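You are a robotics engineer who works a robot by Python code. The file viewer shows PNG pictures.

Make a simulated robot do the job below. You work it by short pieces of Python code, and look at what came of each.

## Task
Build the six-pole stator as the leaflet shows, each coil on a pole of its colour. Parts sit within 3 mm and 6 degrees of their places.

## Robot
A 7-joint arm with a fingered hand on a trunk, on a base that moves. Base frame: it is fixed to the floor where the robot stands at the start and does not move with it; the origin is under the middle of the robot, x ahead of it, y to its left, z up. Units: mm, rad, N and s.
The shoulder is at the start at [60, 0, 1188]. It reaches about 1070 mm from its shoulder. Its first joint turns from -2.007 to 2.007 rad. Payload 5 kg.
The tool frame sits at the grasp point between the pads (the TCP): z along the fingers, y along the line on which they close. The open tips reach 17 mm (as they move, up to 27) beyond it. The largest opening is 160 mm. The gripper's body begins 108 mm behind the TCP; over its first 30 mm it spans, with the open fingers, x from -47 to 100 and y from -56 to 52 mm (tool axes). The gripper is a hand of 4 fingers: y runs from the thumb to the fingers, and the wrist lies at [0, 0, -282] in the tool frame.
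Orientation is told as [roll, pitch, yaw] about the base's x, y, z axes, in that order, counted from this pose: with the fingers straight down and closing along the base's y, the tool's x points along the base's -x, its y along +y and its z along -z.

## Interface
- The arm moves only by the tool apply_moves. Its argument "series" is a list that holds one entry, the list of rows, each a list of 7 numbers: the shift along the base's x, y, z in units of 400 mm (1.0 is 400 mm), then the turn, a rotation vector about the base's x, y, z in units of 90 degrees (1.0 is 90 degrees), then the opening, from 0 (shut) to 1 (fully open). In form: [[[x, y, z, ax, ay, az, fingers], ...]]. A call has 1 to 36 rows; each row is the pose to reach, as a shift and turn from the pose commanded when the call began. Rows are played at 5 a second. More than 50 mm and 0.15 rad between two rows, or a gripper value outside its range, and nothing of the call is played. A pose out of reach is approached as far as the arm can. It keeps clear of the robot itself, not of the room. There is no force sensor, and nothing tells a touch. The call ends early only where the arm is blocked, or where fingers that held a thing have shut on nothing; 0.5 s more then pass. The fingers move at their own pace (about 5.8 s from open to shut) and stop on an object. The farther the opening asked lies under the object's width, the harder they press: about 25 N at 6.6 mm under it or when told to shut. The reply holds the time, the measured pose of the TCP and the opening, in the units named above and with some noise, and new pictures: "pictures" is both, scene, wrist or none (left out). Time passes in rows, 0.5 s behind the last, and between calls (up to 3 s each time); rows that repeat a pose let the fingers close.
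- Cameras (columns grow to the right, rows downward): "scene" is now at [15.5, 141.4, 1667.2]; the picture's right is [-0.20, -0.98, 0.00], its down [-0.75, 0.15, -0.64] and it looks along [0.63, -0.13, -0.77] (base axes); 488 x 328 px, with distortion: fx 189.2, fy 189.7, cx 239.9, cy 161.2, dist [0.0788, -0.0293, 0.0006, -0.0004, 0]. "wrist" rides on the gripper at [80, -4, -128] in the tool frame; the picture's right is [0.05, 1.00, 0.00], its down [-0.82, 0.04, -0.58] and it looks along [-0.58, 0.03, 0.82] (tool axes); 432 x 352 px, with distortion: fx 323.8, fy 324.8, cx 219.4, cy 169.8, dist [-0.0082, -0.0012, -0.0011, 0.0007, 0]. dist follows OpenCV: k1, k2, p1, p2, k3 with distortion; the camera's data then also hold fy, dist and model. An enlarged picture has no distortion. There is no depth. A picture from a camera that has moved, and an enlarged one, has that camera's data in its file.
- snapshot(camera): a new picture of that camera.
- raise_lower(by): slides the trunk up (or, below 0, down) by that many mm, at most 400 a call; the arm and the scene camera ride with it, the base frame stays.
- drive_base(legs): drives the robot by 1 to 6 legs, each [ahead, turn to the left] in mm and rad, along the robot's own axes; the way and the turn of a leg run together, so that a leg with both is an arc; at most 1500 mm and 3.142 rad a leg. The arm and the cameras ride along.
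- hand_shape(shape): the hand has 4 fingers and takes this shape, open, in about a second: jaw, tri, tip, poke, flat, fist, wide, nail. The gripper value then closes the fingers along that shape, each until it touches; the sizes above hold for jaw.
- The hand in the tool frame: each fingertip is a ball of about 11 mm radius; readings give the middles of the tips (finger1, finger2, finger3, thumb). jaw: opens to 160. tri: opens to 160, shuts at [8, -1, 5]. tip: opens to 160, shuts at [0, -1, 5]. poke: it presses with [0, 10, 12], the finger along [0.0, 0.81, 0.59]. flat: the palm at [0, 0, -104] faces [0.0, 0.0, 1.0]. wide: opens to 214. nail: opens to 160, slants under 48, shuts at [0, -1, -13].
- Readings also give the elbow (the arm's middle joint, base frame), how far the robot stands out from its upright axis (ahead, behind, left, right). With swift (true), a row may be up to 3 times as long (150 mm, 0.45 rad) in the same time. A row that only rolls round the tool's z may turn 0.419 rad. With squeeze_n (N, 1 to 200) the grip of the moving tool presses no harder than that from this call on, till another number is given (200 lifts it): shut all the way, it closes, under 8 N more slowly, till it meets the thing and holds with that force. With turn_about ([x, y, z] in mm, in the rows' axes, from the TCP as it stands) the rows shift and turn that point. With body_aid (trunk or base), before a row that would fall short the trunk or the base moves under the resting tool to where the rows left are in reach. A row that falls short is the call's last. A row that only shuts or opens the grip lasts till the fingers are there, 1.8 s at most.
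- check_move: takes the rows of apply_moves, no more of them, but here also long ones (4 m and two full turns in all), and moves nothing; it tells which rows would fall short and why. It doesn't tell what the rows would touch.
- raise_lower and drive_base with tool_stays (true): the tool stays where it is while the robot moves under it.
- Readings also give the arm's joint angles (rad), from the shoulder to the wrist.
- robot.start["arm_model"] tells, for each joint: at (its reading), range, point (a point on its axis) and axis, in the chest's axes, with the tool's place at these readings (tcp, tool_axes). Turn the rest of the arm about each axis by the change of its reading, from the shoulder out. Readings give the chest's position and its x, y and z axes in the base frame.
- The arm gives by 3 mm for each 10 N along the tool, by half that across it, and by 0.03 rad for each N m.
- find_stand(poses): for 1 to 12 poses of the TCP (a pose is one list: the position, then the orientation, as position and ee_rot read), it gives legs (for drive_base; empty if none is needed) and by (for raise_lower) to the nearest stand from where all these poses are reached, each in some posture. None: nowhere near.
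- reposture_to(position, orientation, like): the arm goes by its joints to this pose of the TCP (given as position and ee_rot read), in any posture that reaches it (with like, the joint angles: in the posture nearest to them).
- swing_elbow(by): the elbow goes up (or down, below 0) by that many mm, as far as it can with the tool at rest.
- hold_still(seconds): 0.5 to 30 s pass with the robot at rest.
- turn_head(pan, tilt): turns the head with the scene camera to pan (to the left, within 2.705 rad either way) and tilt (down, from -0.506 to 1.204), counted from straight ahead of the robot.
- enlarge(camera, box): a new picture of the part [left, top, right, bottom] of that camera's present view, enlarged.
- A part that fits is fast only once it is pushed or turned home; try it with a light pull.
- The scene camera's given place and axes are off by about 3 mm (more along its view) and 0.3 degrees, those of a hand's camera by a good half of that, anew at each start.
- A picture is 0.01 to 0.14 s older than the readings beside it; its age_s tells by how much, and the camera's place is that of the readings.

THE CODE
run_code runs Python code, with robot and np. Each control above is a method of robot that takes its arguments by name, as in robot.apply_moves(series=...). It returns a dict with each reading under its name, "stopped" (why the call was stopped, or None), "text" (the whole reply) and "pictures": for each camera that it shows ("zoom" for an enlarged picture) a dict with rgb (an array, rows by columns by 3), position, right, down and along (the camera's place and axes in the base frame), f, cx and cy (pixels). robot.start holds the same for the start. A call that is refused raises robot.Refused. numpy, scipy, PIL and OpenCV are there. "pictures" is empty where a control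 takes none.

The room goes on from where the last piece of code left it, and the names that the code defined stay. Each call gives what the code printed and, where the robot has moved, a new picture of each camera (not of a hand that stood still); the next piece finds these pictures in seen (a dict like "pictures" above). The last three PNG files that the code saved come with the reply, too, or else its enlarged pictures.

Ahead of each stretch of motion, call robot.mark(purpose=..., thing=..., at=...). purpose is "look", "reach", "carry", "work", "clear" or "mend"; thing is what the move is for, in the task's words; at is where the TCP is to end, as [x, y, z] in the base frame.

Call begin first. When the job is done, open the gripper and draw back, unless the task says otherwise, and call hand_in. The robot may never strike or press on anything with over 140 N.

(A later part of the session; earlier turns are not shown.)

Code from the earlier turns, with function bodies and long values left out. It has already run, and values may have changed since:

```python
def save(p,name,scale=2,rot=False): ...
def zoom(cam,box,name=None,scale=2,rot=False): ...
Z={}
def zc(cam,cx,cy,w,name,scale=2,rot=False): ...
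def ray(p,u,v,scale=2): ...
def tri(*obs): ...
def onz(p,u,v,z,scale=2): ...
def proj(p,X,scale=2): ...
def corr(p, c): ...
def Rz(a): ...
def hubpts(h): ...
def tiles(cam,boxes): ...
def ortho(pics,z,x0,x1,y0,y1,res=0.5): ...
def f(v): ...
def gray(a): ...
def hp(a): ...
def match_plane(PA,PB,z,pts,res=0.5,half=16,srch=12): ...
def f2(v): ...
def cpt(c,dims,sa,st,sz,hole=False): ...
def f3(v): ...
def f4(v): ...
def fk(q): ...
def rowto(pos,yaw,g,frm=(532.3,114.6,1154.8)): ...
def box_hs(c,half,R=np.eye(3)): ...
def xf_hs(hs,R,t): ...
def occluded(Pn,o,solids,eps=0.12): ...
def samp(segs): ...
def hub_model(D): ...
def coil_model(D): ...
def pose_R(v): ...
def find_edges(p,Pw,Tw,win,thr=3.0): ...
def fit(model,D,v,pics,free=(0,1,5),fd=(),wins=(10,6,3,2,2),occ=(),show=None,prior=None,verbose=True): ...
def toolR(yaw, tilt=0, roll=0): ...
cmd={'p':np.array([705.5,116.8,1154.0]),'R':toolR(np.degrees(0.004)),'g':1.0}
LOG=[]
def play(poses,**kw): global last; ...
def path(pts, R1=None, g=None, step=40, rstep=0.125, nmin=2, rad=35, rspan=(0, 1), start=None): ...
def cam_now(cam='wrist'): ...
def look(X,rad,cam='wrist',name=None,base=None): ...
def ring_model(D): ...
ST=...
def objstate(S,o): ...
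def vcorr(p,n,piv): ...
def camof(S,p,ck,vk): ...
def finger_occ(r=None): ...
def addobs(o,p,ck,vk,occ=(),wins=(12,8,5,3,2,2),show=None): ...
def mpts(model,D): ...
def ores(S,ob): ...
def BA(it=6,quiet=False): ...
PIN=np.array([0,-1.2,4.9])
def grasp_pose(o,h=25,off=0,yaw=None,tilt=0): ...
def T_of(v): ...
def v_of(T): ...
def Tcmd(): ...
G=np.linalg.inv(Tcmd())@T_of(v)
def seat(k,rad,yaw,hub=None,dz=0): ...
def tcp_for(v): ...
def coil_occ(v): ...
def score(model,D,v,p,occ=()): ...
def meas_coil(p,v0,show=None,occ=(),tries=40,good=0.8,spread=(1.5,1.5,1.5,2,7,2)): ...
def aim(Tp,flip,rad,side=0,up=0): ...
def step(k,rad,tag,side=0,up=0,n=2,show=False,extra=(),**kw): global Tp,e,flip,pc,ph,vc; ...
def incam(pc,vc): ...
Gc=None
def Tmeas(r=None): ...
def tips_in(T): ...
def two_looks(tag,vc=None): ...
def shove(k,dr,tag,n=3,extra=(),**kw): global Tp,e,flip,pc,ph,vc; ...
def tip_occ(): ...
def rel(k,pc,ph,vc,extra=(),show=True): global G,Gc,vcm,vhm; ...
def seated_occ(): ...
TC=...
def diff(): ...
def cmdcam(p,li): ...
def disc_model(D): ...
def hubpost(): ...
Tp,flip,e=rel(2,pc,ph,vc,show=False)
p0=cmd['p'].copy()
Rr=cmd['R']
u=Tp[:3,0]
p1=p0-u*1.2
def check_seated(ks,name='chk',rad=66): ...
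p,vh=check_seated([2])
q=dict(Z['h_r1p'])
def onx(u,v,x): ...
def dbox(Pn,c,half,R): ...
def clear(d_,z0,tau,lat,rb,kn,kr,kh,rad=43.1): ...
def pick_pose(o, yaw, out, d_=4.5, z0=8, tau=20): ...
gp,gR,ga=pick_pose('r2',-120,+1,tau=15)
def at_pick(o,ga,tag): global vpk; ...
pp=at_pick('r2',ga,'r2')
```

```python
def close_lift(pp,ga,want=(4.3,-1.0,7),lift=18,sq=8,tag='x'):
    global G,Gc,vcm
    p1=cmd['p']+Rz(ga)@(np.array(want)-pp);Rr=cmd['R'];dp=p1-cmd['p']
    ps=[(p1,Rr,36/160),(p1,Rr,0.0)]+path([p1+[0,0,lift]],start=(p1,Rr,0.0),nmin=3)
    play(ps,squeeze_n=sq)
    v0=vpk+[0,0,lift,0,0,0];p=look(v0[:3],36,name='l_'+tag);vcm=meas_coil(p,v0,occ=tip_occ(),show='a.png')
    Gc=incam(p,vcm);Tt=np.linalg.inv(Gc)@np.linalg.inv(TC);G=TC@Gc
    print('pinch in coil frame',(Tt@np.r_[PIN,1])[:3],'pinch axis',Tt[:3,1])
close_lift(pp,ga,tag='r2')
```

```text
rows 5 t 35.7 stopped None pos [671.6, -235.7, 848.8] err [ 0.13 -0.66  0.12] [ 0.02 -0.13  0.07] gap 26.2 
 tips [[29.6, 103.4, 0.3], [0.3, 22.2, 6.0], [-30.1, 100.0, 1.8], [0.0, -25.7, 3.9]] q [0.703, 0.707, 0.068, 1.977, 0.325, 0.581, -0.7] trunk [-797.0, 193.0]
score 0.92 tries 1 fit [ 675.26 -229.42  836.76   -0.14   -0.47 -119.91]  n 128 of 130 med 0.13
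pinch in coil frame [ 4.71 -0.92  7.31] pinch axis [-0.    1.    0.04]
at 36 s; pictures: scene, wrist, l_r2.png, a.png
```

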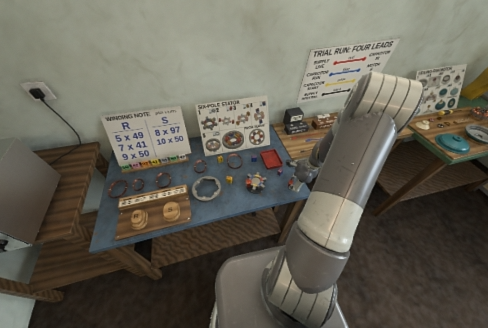

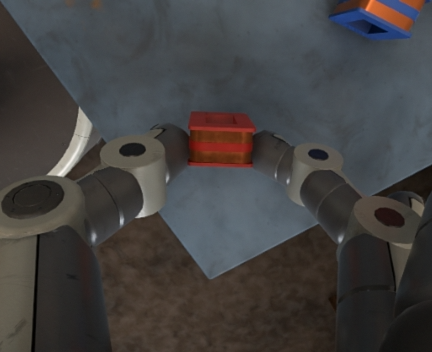

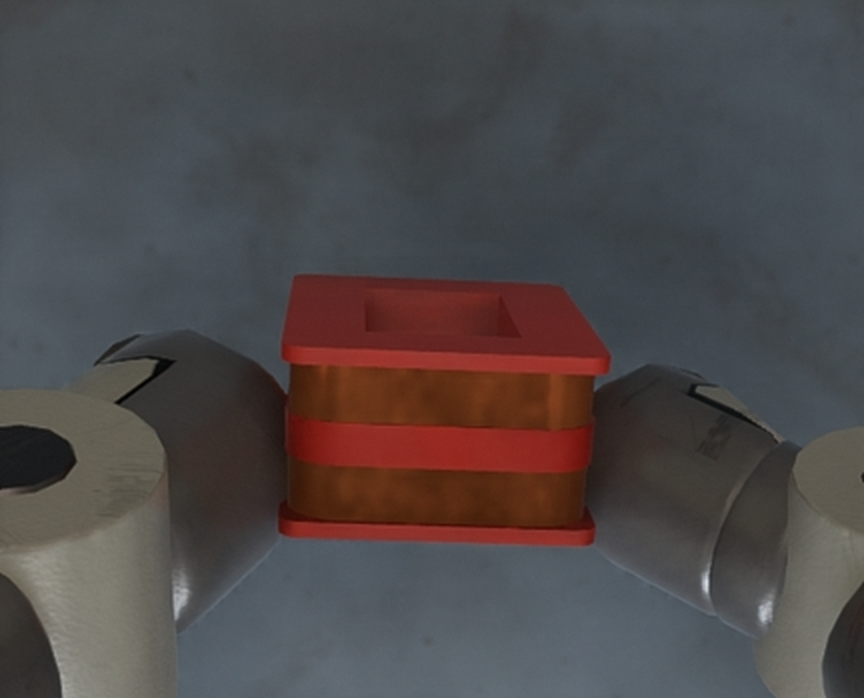

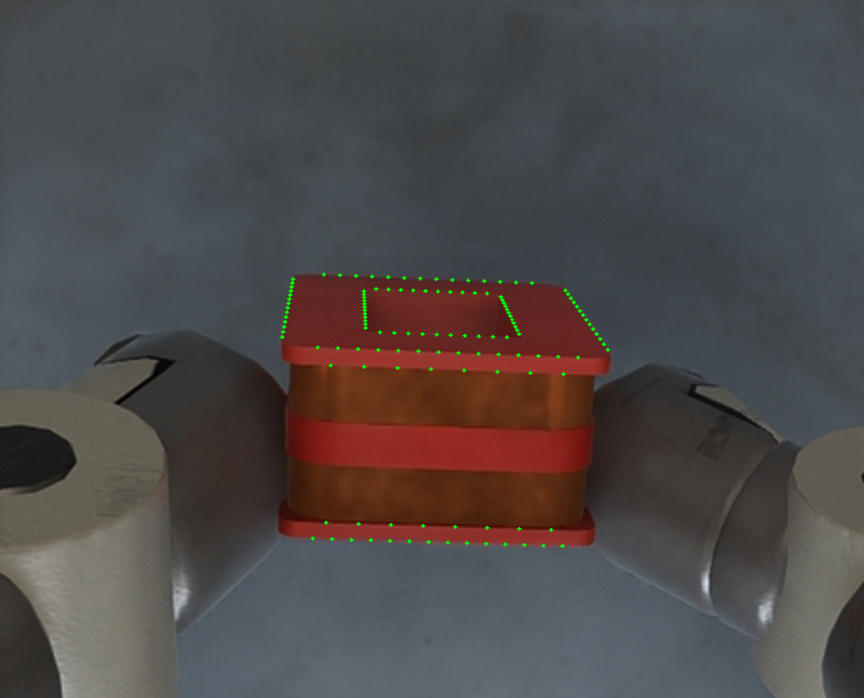

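```python
k=5
tp,tR=tcp_for(seat(k,69.5,-86))
robot.mark(purpose='carry',thing='second red coil',at=[float(x) for x in tcp_for(seat(k,43.1,-86))[0]])
p0=cmd['p'];u=Rz(ST['hub'][3]+60*k)[:,0]
play(path([[p0[0],p0[1],878],np.r_[(tp+u*14)[:2],878],tp+u*8,tp],tR,0.0,step=24,rspan=(0.12,0.85),rad=22))
pc,ph,vc=two_looks('r2a')
Tp,flip,e=rel(k,pc,ph,vc);diff()
```

```text
rows 10 t 38.0 stopped None pos [728.5, -131.5, 851.1] err [ 0.45  0.77 -0.51] [ 0.22 -0.16 -0.13] gap 26.4 
 tips [[30.3, 95.0, 4.0], [0.3, 22.2, 6.0], [-29.7, 94.0, 4.9], [0.0, -25.7, 3.9]] q [0.534, 0.773, 0.157, 1.84, 0.063, 0.745, -0.887] trunk [-797.0, 193.0]
fit [723.87 -56.26 853.79   8.84   3.63 -26.33]  n 222 of 830 med 0.3
score 0.83 tries 1 fit [ 729.42 -124.88  838.73    0.24    0.27  -86.61]  n 122 of 130 med 0.15
>> coil in pole frame: radial,side,up,roll,pitch,yaw [70.37  0.93  7.2  -1.   -9.21 -0.26] | slip [-0.02  0.   -0.   -0.03  0.11 -0.09] | pinch at [74.26 -1.22 15.61]
   tcp seen [74.38  1.22 20.1 ] minus cmd [-1.14  1.13  8.02] pinch [73.86  0.13 15.2 ]
at 38 s; pictures: scene, wrist, h_r2a.png, a.png, b.png
```

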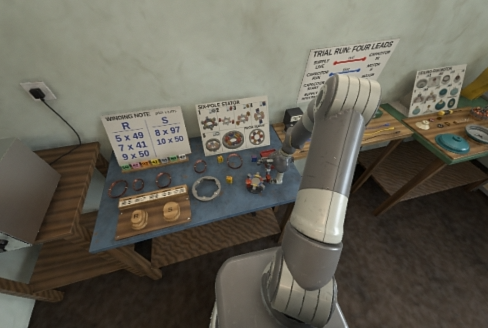

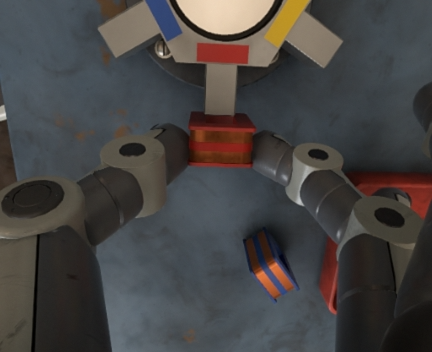

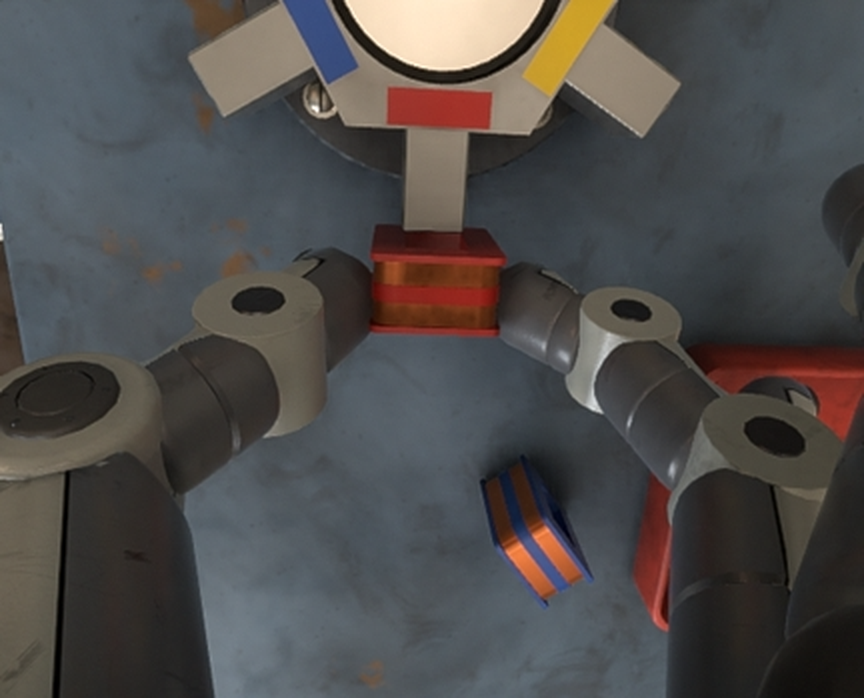

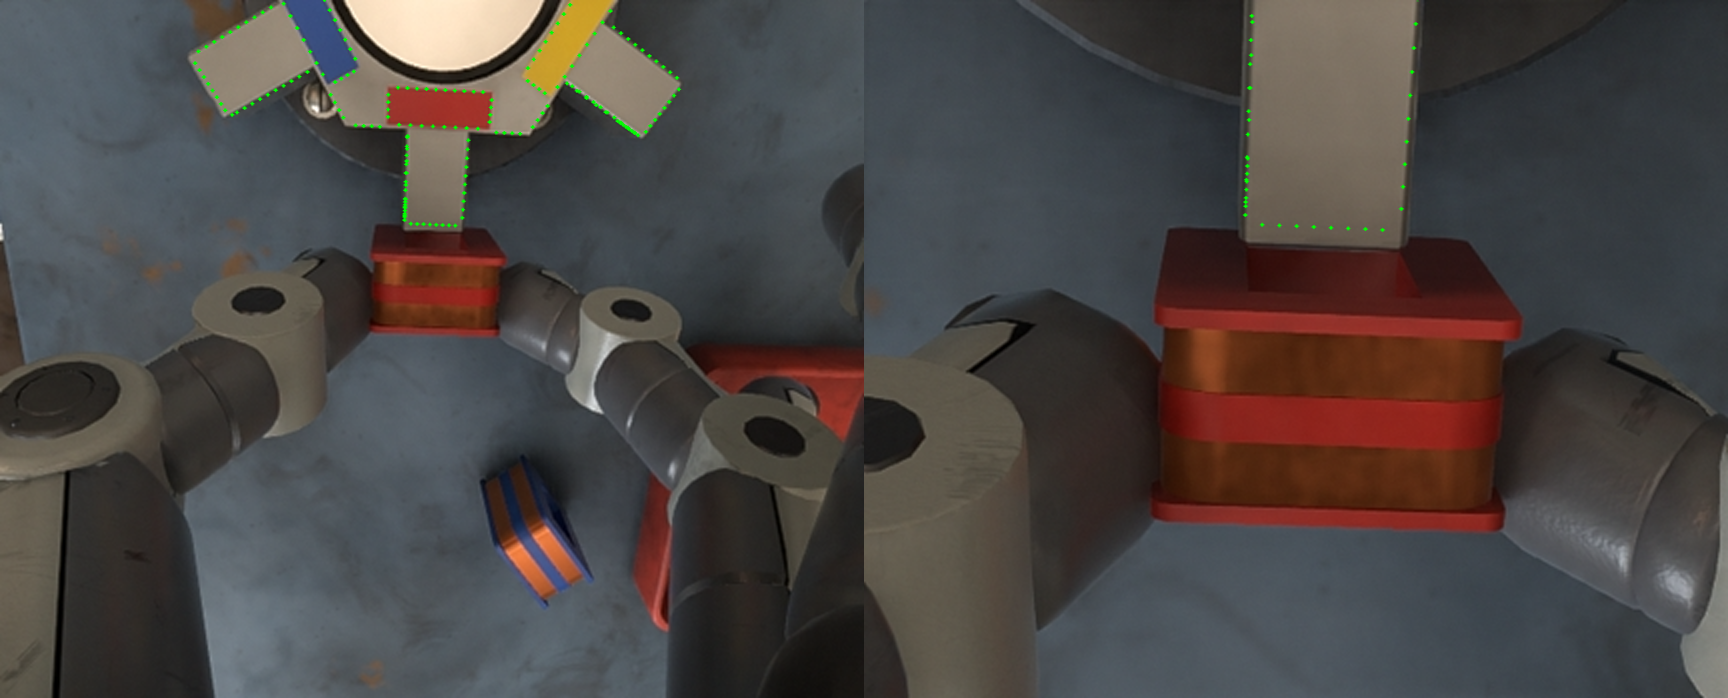

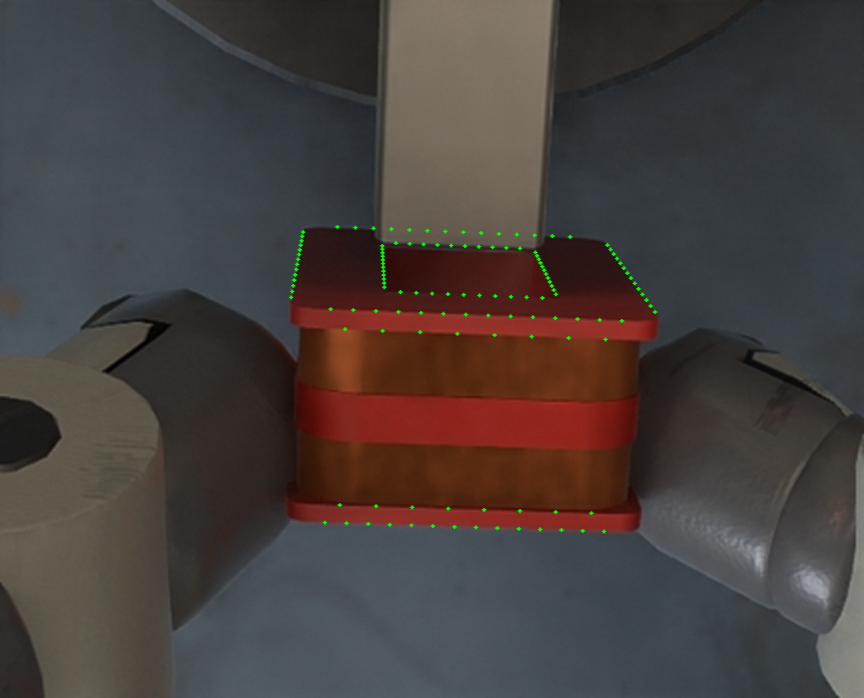

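```python
def meas_hub(pics,occ,v0=None,show=None,tries=8):
    v0=objstate(ST,'hub')[2] if v0 is None else v0;rng=np.random.default_rng(1);best=(-1,None)
    for i in range(tries):
        v=v0+(rng.normal(size=6)*[1.2,1.2,.7,0,0,1] if i else 0)
        v=fit(hub_model,ST['HD'],v,pics[:1],free=(0,1,5),wins=(16,10,6),occ=occ,verbose=False)
        v=fit(hub_model,ST['HD'],v,pics[:1],free=(0,1,2,5),wins=(5,3,2),occ=occ,verbose=False)
        sc=score(hub_model,ST['HD'],v,pics[0],occ)
        if sc>best[0]:best=(sc,v)
        if sc>0.6:break
    print('hub score',round(best[0],2),end=' ')
    return fit(hub_model,ST['HD'],best[1],pics[:1],free=(0,1,2,5),wins=(2,2),occ=occ,show=show)
def rel(k,pc,ph,vc,extra=(),show=True):
    global G,Gc,vcm,vhm
    vh=meas_hub([corr(ph,ST['cw'])],finger_occ()+coil_occ(vc)+list(extra)+seated_occ(),show='a.png' if show else None);vhm=vh
    hs=[xf_hs(h,pose_R(vh),vh[:3]) for h in hub_model(ST['HD']+[.4,1.6,1.2,0,0,0,0,0])[2]]
    if Gc is not None: vc=v_of(T_of(vc)@np.linalg.inv(incam(pc,vc))@Gc)
    vc=meas_coil(pc,vc,show='b.png' if show else None,occ=tip_occ()+hs,tries=25);vcm=vc
    Tp=T_of(vh)@T_of([0,0,-ST['HD'][2]/2,0,0,60*k]);Tr=np.linalg.inv(Tp)@T_of(vc)
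    flip=Tr[0,0]<0
    e=v_of(Tr@T_of([0,0,0,0,0,180 if flip else 0]))
    G=np.linalg.inv(Tcmd())@T_of(vc);g=incam(pc,vc)
    print('>> coil in pole frame: radial,side,up,roll,pitch,yaw',e,'| slip',v_of(np.linalg.inv(Gc)@g) if Gc is not None else '');Gc=g
    return Tp,flip,e
def two_looks(tag,vc=None):
    b=cam_now();vc=v_of(Tcmd()@G) if vc is None else vc
    pc=look(vc[:3],32,name='c_'+tag,base=b)
    uv=proj(b,hub_model(ST['HD'])[0]@Rz(ST['hub'][3]).T+ST['hub'][:3],1);uv=uv[(uv[:,1]>0)&(uv[:,1]<352)]
    lo,hi=uv.min(0)-8,uv.max(0)+8;w=max(hi[0]-lo[0],(hi[1]-lo[1])*432/352);h=w*352/432;c=(lo+hi)/2
    ph=zc('wrist',float(np.clip(c[0],w/2,432-w/2)),float(np.clip(c[1],h/2,352-h/2)),float(w),'h_'+tag);return pc,ph,vc
pc,ph,vc=two_looks('r2a')
Tp,flip,e=rel(k,pc,ph,vc);diff()
addobs('hub',ph,'cw','w%d'%len(LOG),finger_occ()+seated_occ()+coil_occ(vc),wins=(20,12,8,4,2,2))
```

```text
hub score 0.32 fit [723.93 -56.09 850.22   0.     0.   -26.43]  n 199 of 397 med 0.3
score 0.95 tries 1 fit [ 729.42 -124.93  838.78    0.25    0.11  -86.54]  n 113 of 110 med 0.12
>> coil in pole frame: radial,side,up,roll,pitch,yaw [69.05  1.2  -0.7   0.25  0.11 -0.11] | slip [ 0.05  0.    0.05  0.01 -0.16  0.06]
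   tcp seen [75.08  1.22 11.32] minus cmd [-0.45  1.13 -0.76] pinch [73.75  0.23  6.55]
hub w21 fit [723.93 -56.09 850.22   0.     0.   -26.43]  n 199 of 397 med 0.3
at 38 s; pictures: h_r2a.png, a.png, b.png
```

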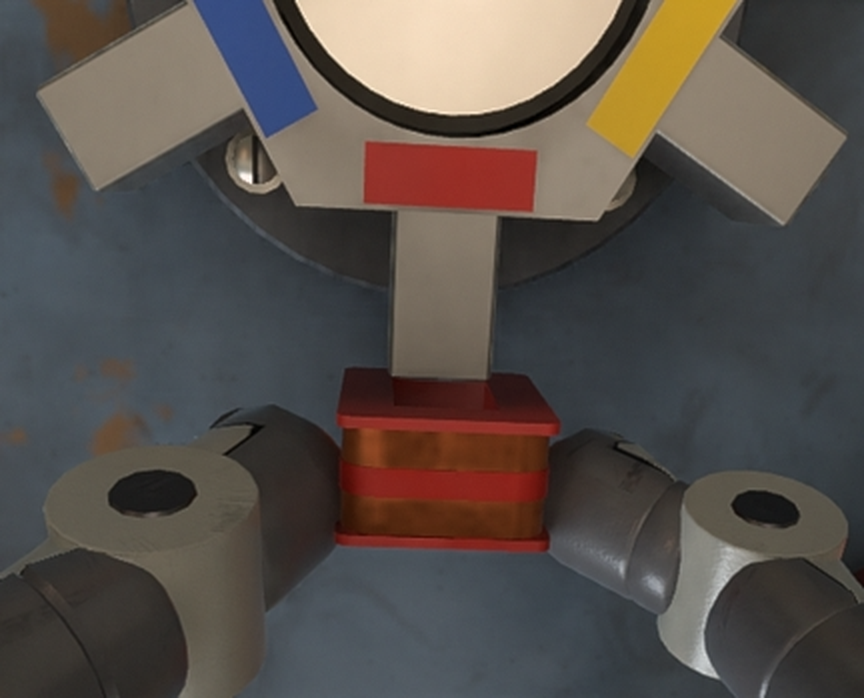

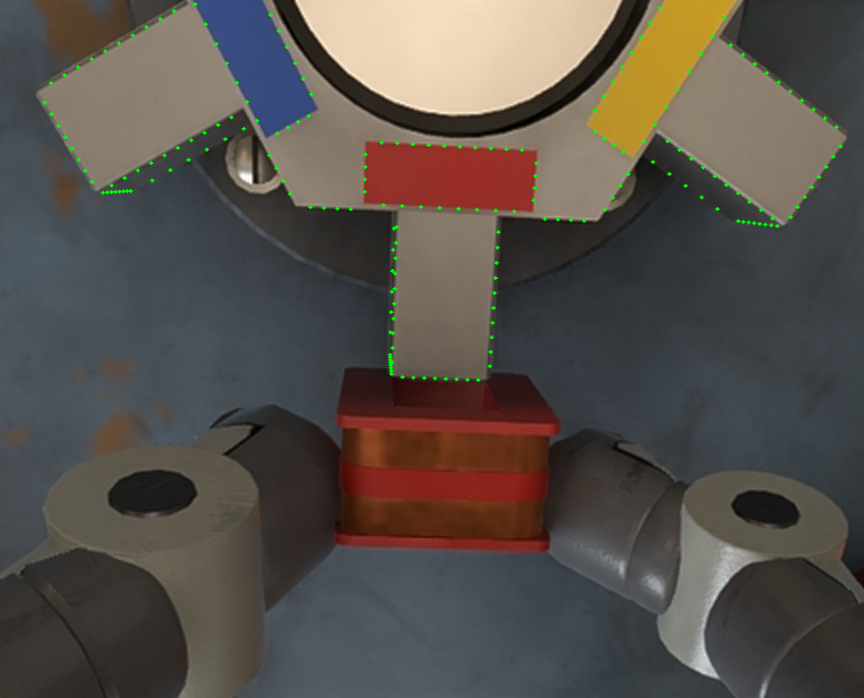

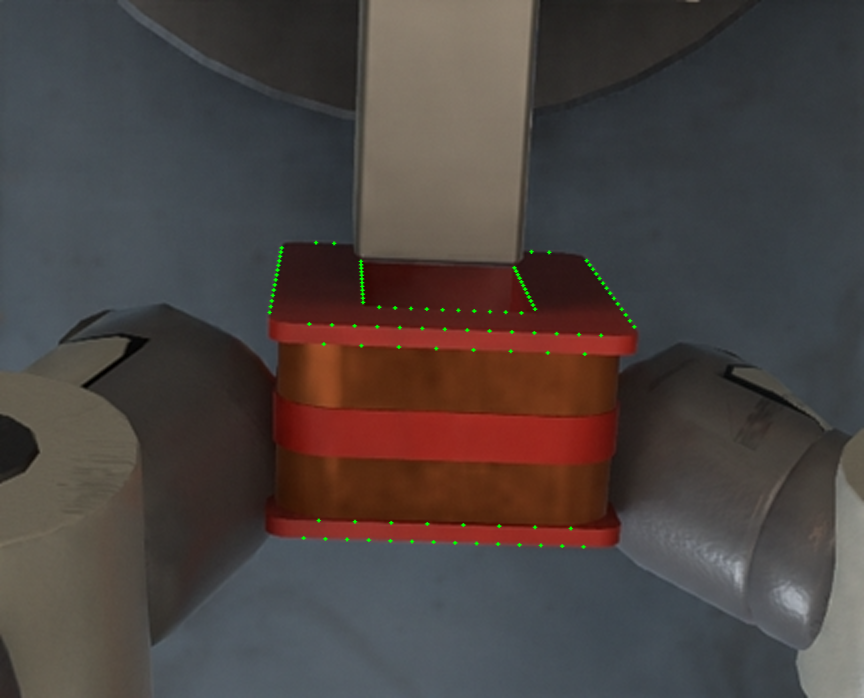

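```python
def score(model,D,v,p,occ=()):
    Pm,Tm,sol=model(D);R=pose_R(v);Pw=Pm@R.T+v[:3];uv=proj(p,Pw,1);H,W=p['rgb'].shape[:2]
    vis=~occluded(Pw,p['position'],[xf_hs(h,R,v[:3]) for h in sol]+list(occ))&(uv>3).all(1)&(uv<[W-4,H-4]).all(1);e,n,ok=find_edges(p,Pw,Tm@R.T,2)
    r=((uv-e)*n).sum(1);return (ok&vis&(np.abs(r)<0.5)).sum()/max(vis.sum(),1)
def step(k,rad,tag,side=0,up=0,n=2,show=False,rot=None,**kw):
    global Tp,flip,e,pc,ph,vc
    if rot is None: rot=np.abs(e[3:]).max()>0.7
    if rot: tp,tR=aim(Tp,flip,rad,side,up)
    else: tp,tR=cmd['p']+Tp[:3,:3]@(np.array([rad,side,up])-e[:3]),cmd['R']
    play(path([tp],tR,nmin=n),**kw)
    pc,ph,vc=two_looks(tag,v_of(Tp@T_of([max(43.1,rad),0,0,0,0,180*flip])))
    Tp,flip,e=rel(k,pc,ph,vc,show=show);diff()
step(k,65.6,'r2b')
```

```text
rows 2 t 38.9 stopped None pos [726.9, -128.8, 851.3] err [ 0.26  0.11 -1.01] [ 0.22 -0.16 -0.13] gap 26.4 
 tips [[30.3, 95.0, 4.0], [0.3, 22.2, 6.0], [-29.7, 94.0, 4.9], [0.0, -25.7, 3.9]] q [0.532, 0.766, 0.159, 1.85, 0.068, 0.738, -0.883] trunk [-797.0, 193.0]
hub score 0.62 fit [721.56 -55.43 850.32   0.     0.   -26.65]  n 204 of 397 med 0.33
score 1.0 tries 1 fit [ 725.42 -121.5   839.5     0.17    0.1   -86.64]  n 107 of 101 med 0.1
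>> coil in pole frame: radial,side,up,roll,pitch,yaw [66.18 -0.01 -0.07  0.17  0.1   0.01] | slip [ 0.02 -0.01 -0.04  0.01 -0.04 -0.01]
   tcp seen [72.2   0.06 11.98] minus cmd [ 0.12  1.17 -0.8 ] pinch [70.88 -0.94  7.22]
at 39 s; pictures: scene, wrist, c_r2b.png, h_r2b.png
```

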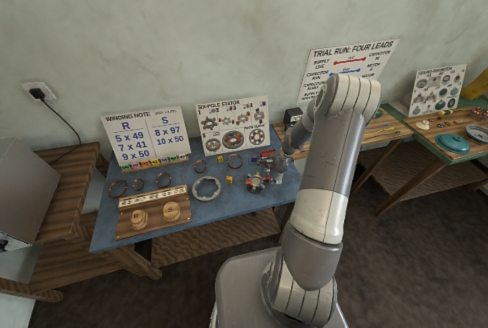

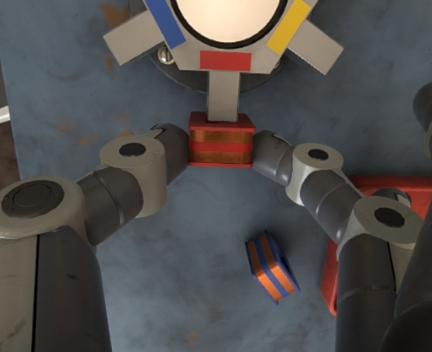

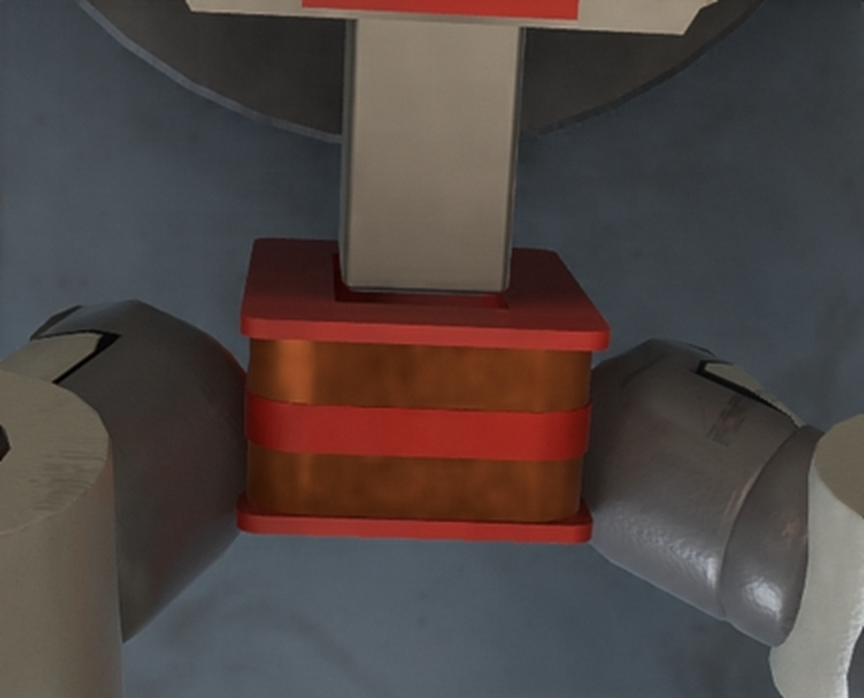

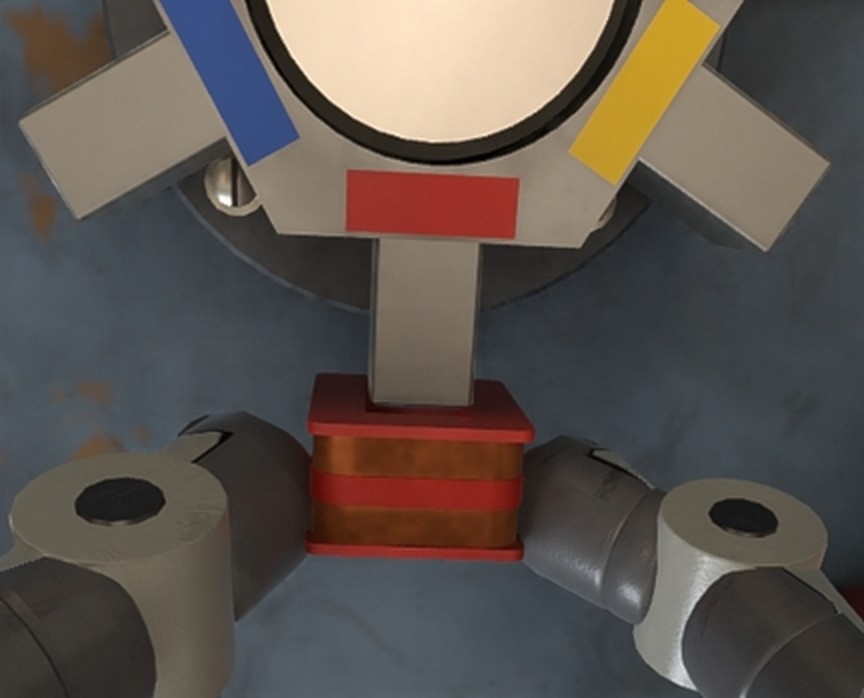

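```python
def hub_model2(D):
    Rt,w,hp_,ap,mw,mi,mz,mo=D;s=ap*np.tan(np.pi/6);e=[]
    for sg in(-1,1):
        e+=[((ap,sg*mw/2,0.15),(ap,sg*s,0.15),3),((mi,sg*mw/2,mz),(mo,sg*mw/2,mz),8),((ap+1,sg*6.42,0.3),(Rt-3,sg*6.42,0.3),6)]
    e+=[((mi,-mw/2,mz),(mi,mw/2,mz),12),((mo,-mw/2,mz),(mo,mw/2,mz),8),((Rt-0.2,-5,0.15),(Rt-0.2,5,0.15),5)]
    p0,t0=samp(e);return np.vstack([p0@Rz(60*k).T for k in range(6)]),np.vstack([t0@Rz(60*k).T for k in range(6)]),hub_model(D)[2]
oc=finger_occ()+coil_occ(vcm)+seated_occ()
v2=fit(hub_model2,ST['HD'],vhm,[corr(ph,ST['cw'])],free=(0,1,2,5),wins=(3,2,1.2,1.2),occ=oc)
v3=fit(hub_model2,ST['HD'],v2,[corr(ph,ST['cw']),corr(pc,ST['cw'])],free=(0,1,2,5),wins=(2,1.2,1.2),occ=oc,show='a.png')
for vv in(vhm,v2,v3): print(v_of(np.linalg.inv(T_of(vv)@T_of([0,0,-ST['HD'][2]/2,0,0,60*k]))@T_of(vcm)))
fit(coil_model,ST['CD'],vcm,[corr(ph,ST['cw'])],free=(0,1,5),wins=(3,2,2),occ=tip_occ());print(vcm)
```

```text
fit [721.56 -55.45 850.43   0.     0.   -26.45]  n 152 of 323 med 0.12
fit [721.55 -55.46 850.53   0.     0.   -26.47]  n 187 of 646 med 0.14
[66.18 -0.01 -0.07  0.17  0.1   0.01]
[66.17 -0.24 -0.18  0.17  0.1  -0.18]
[66.15 -0.21 -0.28  0.17  0.1  -0.17]
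fit [ 725.39 -121.41  839.5     0.17    0.1   -86.68]  n 109 of 130 med 0.1
[ 725.42 -121.5   839.5     0.17    0.1   -86.64]
at 39 s; pictures: a.png
```

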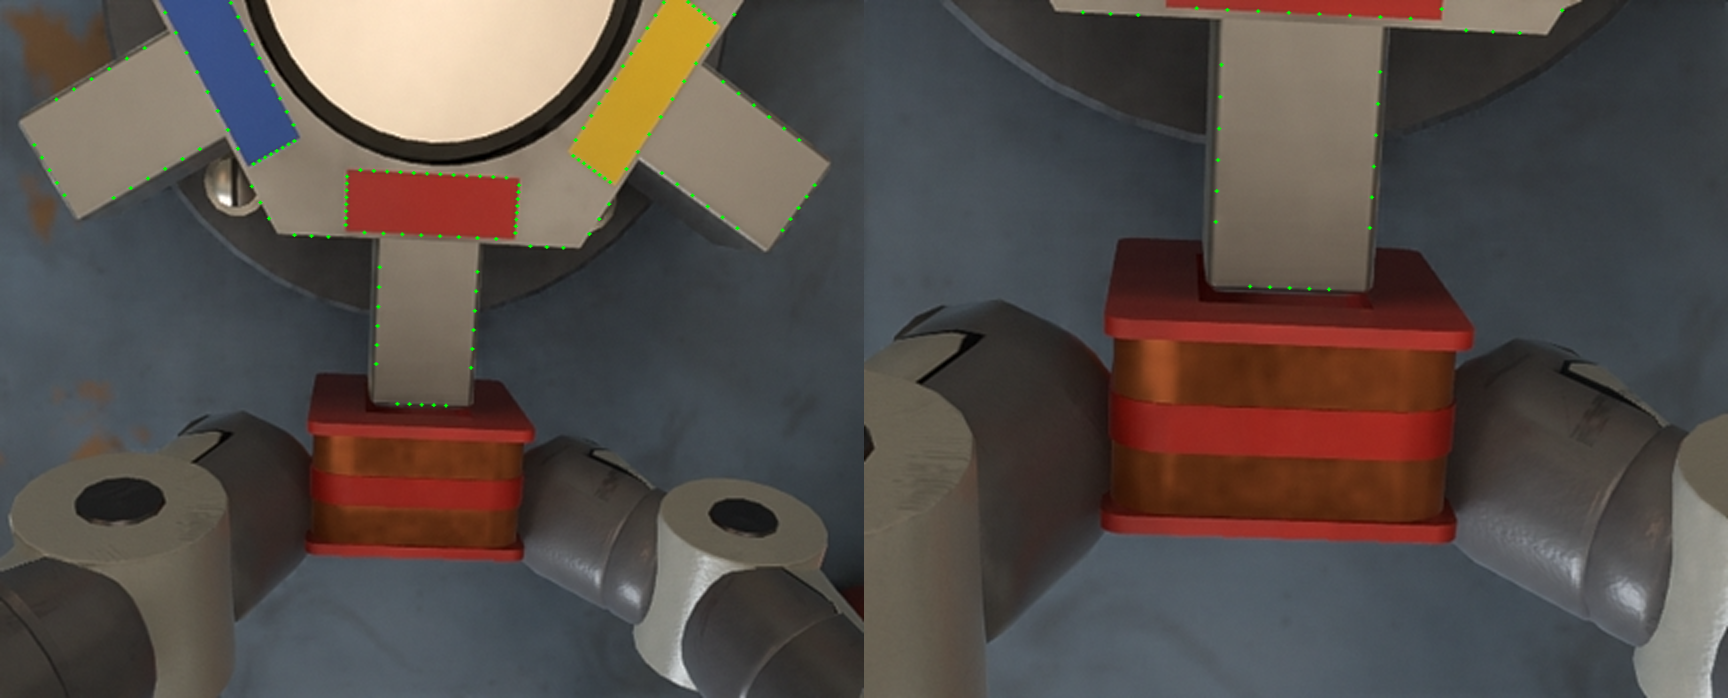

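```python
_mh=meas_hub
def meas_hub(pics,occ,v0=None,show=None,tries=8):
    v0=objstate(ST,'hub')[2] if v0 is None else v0;rng=np.random.default_rng(1);best=(-1,None)
    for i in range(tries):
        v=v0+(rng.normal(size=6)*[1.2,1.2,.7,0,0,1] if i else 0)
        v=fit(hub_model,ST['HD'],v,pics[:1],free=(0,1,5),wins=(16,10,6),occ=occ,verbose=False)
        v=fit(hub_model,ST['HD'],v,pics[:1],free=(0,1,2,5),wins=(5,3,2),occ=occ,verbose=False)
        sc=score(hub_model,ST['HD'],v,pics[0],occ)
        if sc>best[0]:best=(sc,v)
        if sc>0.55:break
    print('hub score',round(best[0],2),end=' ')
    return fit(hub_model2,ST['HD'],best[1],pics[:1],free=(0,1,2,5),wins=(3,2,1.2,1.2),occ=occ,show=show)
Tp,flip,e=rel(k,pc,ph,vc,show=False)
robot.mark(purpose='work',thing='second red coil',at=[float(x) for x in aim(Tp,flip,43.1)[0]])
step(k,60.5,'r2c',n=3)
if e[0]<61.8: step(k,41.0,'r2d',n=6,rot=False)
```

```text
hub score 0.62 fit [721.56 -55.45 850.43   0.     0.   -26.45]  n 152 of 323 med 0.12
score 1.0 tries 1 fit [ 725.42 -121.5   839.51    0.17    0.1   -86.64]  n 107 of 101 med 0.1
>> coil in pole frame: radial,side,up,roll,pitch,yaw [66.17 -0.24 -0.17  0.17  0.1  -0.18] | slip [-0. -0.  0.  0. -0. -0.]
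rows 3 t 39.9 stopped None pos [727.8, -123.2, 853.0] err [1.28 0.04 0.52] [ 0.22 -0.16 -0.13] gap 26.4 
 tips [[30.3, 95.0, 4.0], [0.3, 22.2, 6.0], [-29.7, 94.0, 4.9], [0.0, -25.7, 3.9]] q [0.524, 0.761, 0.162, 1.859, 0.073, 0.731, -0.873] trunk [-797.0, 193.0]
hub score 0.64 fit [723.58 -55.96 851.12   0.     0.   -26.51]  n 166 of 318 med 0.11
score 1.0 tries 1 fit [ 726.97 -115.78  840.28    0.32    0.15  -86.66]  n 104 of 98 med 0.11
>> coil in pole frame: radial,side,up,roll,pitch,yaw [59.91 -0.26 -0.09  0.32  0.15 -0.15] | slip [ 0.01 -0.01 -0.02  0.07  0.    0.04]
   tcp seen [65.93 -0.22 11.97] minus cmd [-0.48  0.66 -0.98] pinch [64.6  -1.21  7.2 ]
rows 6 t 41.4 stopped None pos [726.4, -105.2, 853.4] err [ 0.77 -0.86  0.83] [ 0.11 -0.17 -0.25] gap 26.4 
 tips [[30.3, 95.0, 4.0], [0.3, 22.2, 6.0], [-29.7, 94.0, 4.9], [0.0, -25.7, 3.9]] q [0.497, 0.749, 0.168, 1.885, 0.086, 0.705, -0.843] trunk [-797.0, 193.0]
hub score 0.74 fit [723.47 -54.77 849.38   0.     0.   -26.78]  n 212 of 309 med 0.1
score 0.84 tries 1 fit [ 721.28 -103.49  834.35   -0.1   -12.2   -86.81]  n 94 of 91 med 0.11
>> coil in pole frame: radial,side,up,roll,pitch,yaw [ 48.52  -4.93  -4.28  -0.1  -12.2   -0.03] | slip [  5.48  -5.28  -4.77  -0.27 -12.34  -0.08]
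   tcp seen [49.07  0.43 12.58] minus cmd [ 1.57  1.06 -0.46] pinch [47.74 -0.57  7.82]
at 41 s; pictures: scene, wrist, h_r2c.png, c_r2d.png, h_r2d.png
```

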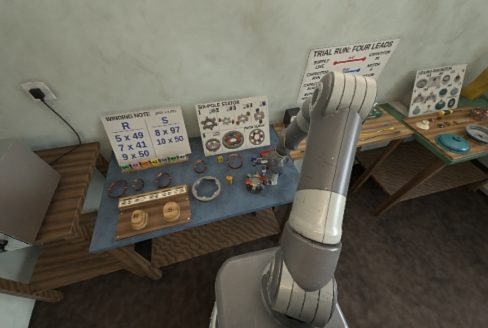

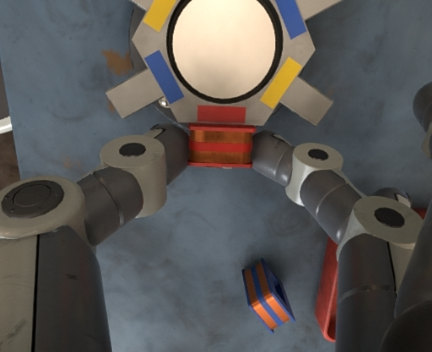

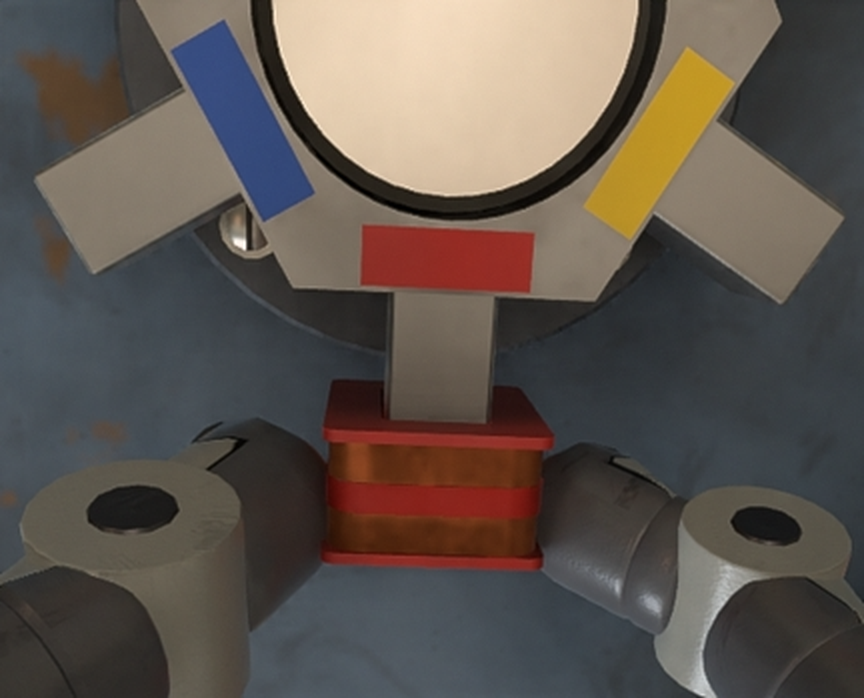

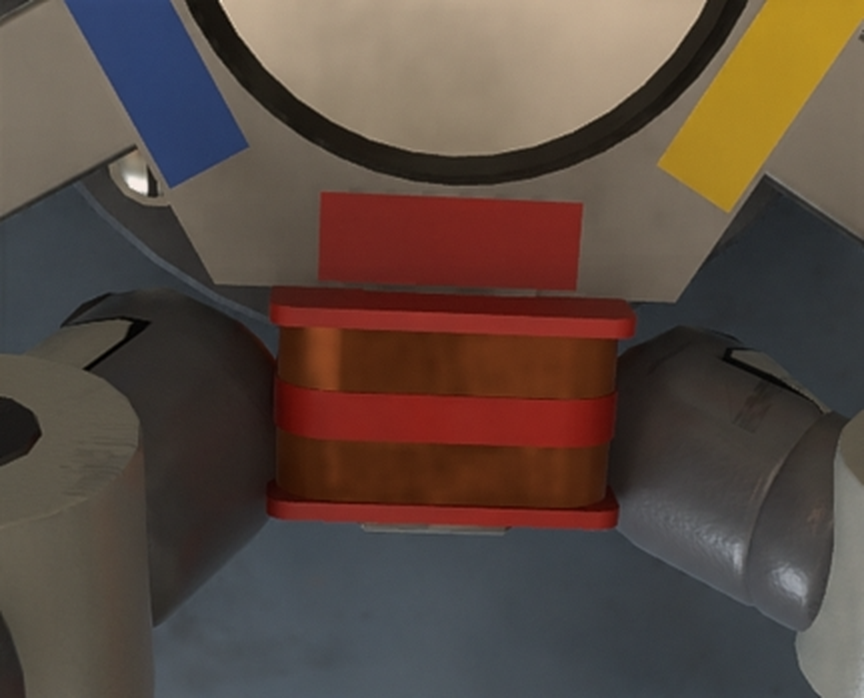

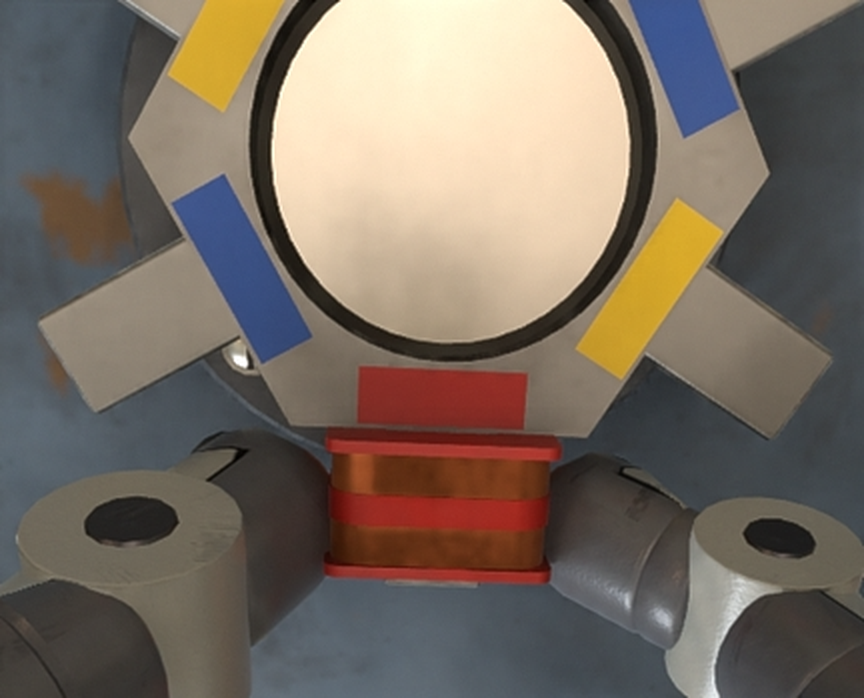

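```python
def radial_fit(Tk,flip,pk,oc,lo=42,hi=50):
    rs=np.arange(lo,hi,0.05);sc=[score(coil_model,ST['CD'],v_of(Tk@T_of([r_,0,0,0,0,180*flip])),pk,oc) for r_ in rs]
    sc=np.convolve(sc,np.ones(5)/5,'same');return rs[np.argmax(sc)],sc.max()
def on_pole(k,tag,rad=43.1):
    global Tp,e,pc,ph,vhm
    pc,ph,vc=two_looks(tag,v_of(Tp@T_of([rad,0,0,0,0,180*flip])))
    vhm=meas_hub([corr(ph,ST['cw'])],finger_occ()+coil_occ(vc)+seated_occ());Tp=T_of(vhm)@T_of([0,0,-ST['HD'][2]/2,0,0,60*k])
    e=v_of(np.linalg.inv(Tp)@T_of(vc)@np.linalg.inv(incam(pc,vc))@Gc@T_of([0,0,0,0,0,180*flip]))
    hs=[xf_hs(h,pose_R(vhm),vhm[:3]) for h in hub_model(ST['HD']+[.4,1.6,1.2,0,0,0,0,0])[2]]
    print('>> by the hand',e,'| coil seen at radial %.2f (score %.2f)'%radial_fit(Tp,flip,corr(ph,ST['cw']),tip_occ()+hs+seated_occ(),rad-2,rad+7));diff()
on_pole(k,'r2d')
p0=cmd['p'].copy();Rr=cmd['R'];u=Tp[:3,0]
play([(p0+u*1.2,Rr,0),(p0+u*2.4,Rr,0),(p0+u*3.6,Rr,0)],squeeze_n=2)
on_pole(k,'r2e')
```

```text
hub score 0.74 fit [723.47 -54.77 849.41   0.     0.   -26.78]  n 201 of 297 med 0.09
>> by the hand [ 48.51  -4.93  -4.31  -0.1  -12.2   -0.03] | coil seen at radial 43.15 (score 0.79)
   tcp seen [49.06  0.43 12.55] minus cmd [ 1.56  1.06 -0.5 ] pinch [47.74 -0.57  7.78]
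rows 3 t 42.5 stopped None pos [725.9, -106.8, 851.9] err [ 0.07  1.14 -0.67] [ 0.23 -0.22 -0.26] gap 26.2 
 tips [[29.7, 110.3, -3.4], [0.5, 23.9, 7.0], [-30.0, 109.2, -3.1], [0.2, -26.4, 3.5]] q [0.504, 0.75, 0.168, 1.881, 0.084, 0.709, -0.85] trunk [-797.0, 193.0]
hub score 0.67 fit [722.35 -55.71 851.     0.     0.   -26.61]  n 197 of 302 med 0.09
>> by the hand [ 50.93  -5.19  -4.09  -0.   -12.2   -0.01] | coil seen at radial 45.10 (score 0.78)
   tcp seen [51.47  0.14 12.78] minus cmd [ 0.37  0.79 -0.27] pinch [50.15 -0.86  8.01]
at 42 s; pictures: scene, wrist, h_r2d.png, c_r2e.png, h_r2e.png
```

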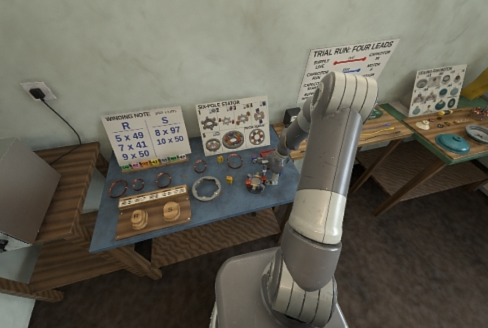

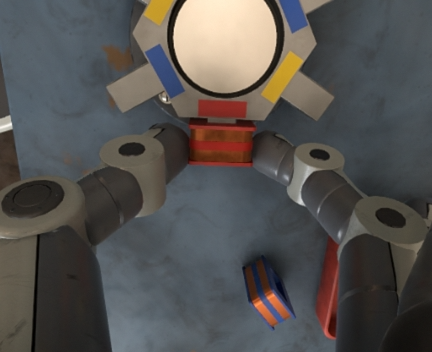

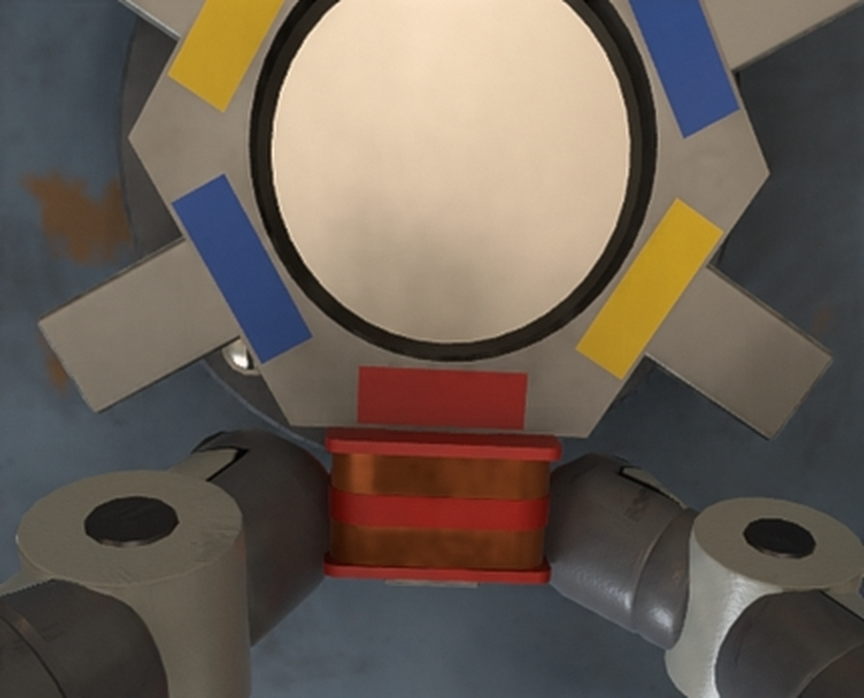

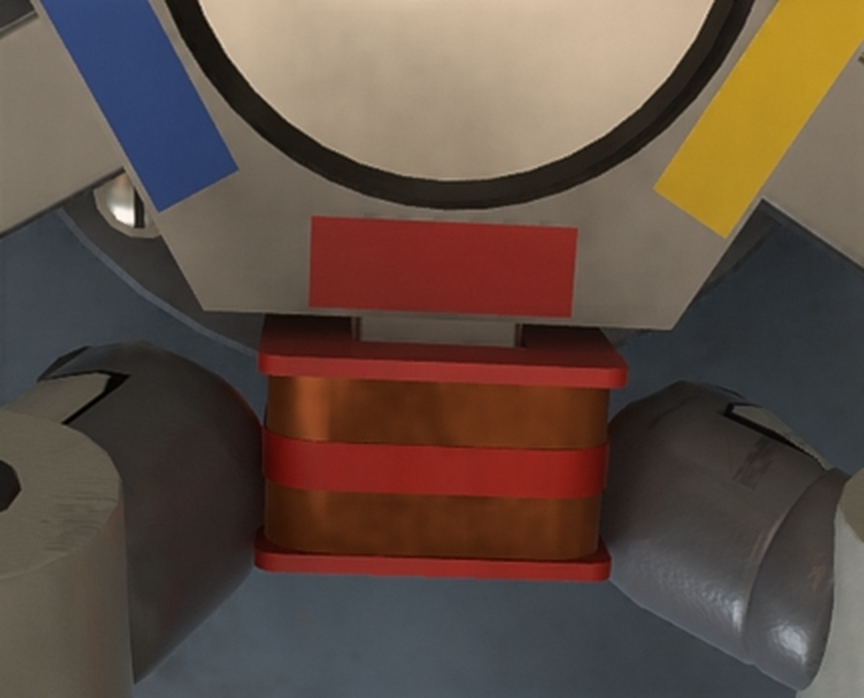

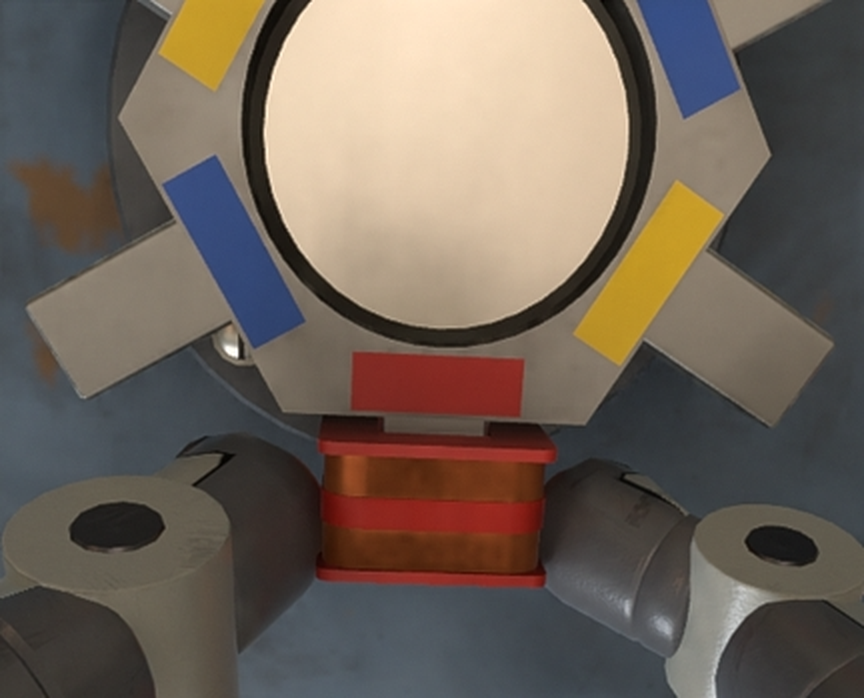

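```python
p0=cmd['p'].copy();Rr=cmd['R'];u=Tp[:3,0]
play([(p0-u*1.7,Rr,0),(p0-u*3.3,Rr,0)],squeeze_n=8)
def let_go(thing,back=0.6,gap=35,rise=45,out=0):
    p0=cmd['p'].copy();Rr=cmd['R'];u=Tp[:3,0];p1=p0+u*back;p2=p1+[0,0,rise]+u*out
    robot.mark(purpose='clear',thing=thing,at=[float(x) for x in p2])
    ps=path([p2],g=gap/160,nmin=4,start=(p1,Rr,0));ps[-1]=(ps[-1][0],Rr,46/160)
    play([(p1,Rr,gap/160)]+ps)
def check_seated(ks,name='chk'):
    _,p,_=two_looks(name,objstate(ST,'hub')[2]);q=corr(p,ST['cw']);fo=finger_occ()
    vh=meas_hub([q],fo+sum([coil_occ(seat(k,43.3,0)) for k in ks],[]))
    hs=[xf_hs(h,pose_R(vh),vh[:3]) for h in hub_model(ST['HD']+[.4,1.6,1.2,0,0,0,0,0])[2]]
    for k in ks:
        Tk=T_of(vh)@T_of([0,0,-ST['HD'][2]/2-0.3,0,0,60*k])
        print('pole',k,'radial %.2f score %.2f'%radial_fit(Tk,False,q,fo+hs+sum([coil_occ(seat(j,43.3,0)) for j in ks if j!=k],[]),41.5,48))
    return p,vh
let_go('second red coil');SEATED=[2,5]
p,vh=check_seated(SEATED)
```

```text
rows 2 t 43.4 stopped None pos [725.3, -106.6, 852.4] err [-0.34 -1.96 -0.17] [ 0.22 -0.11 -0.18] gap 25.8 
 tips [[30.0, 101.2, 1.9], [-0.2, 21.9, 5.8], [-30.3, 97.0, 3.6], [0.5, -26.5, 4.1]] q [0.499, 0.749, 0.168, 1.887, 0.086, 0.705, -0.843] trunk [-797.0, 193.0]
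rows 5 t 45.4 stopped None pos [727.0, -105.6, 898.0] err [ 1.33 -0.36  0.43] [ 0.16 -0.11 -0.23] gap 44.9 
 tips [[30.3, 123.6, -14.3], [0.2, 33.5, 6.5], [-30.2, 125.2, -15.5], [0.8, -34.7, 4.1]] q [0.499, 0.654, 0.166, 1.897, 0.056, 0.799, -0.845] trunk [-797.0, 193.0]
hub score 0.77 fit [723.59 -54.9  850.02   0.     0.   -26.63]  n 232 of 309 med 0.08
pole 2 radial 41.50 score 0.00
pole 5 radial 43.10 score 0.71
at 45 s; pictures: scene, wrist, c_chk.png, h_chk.png
```

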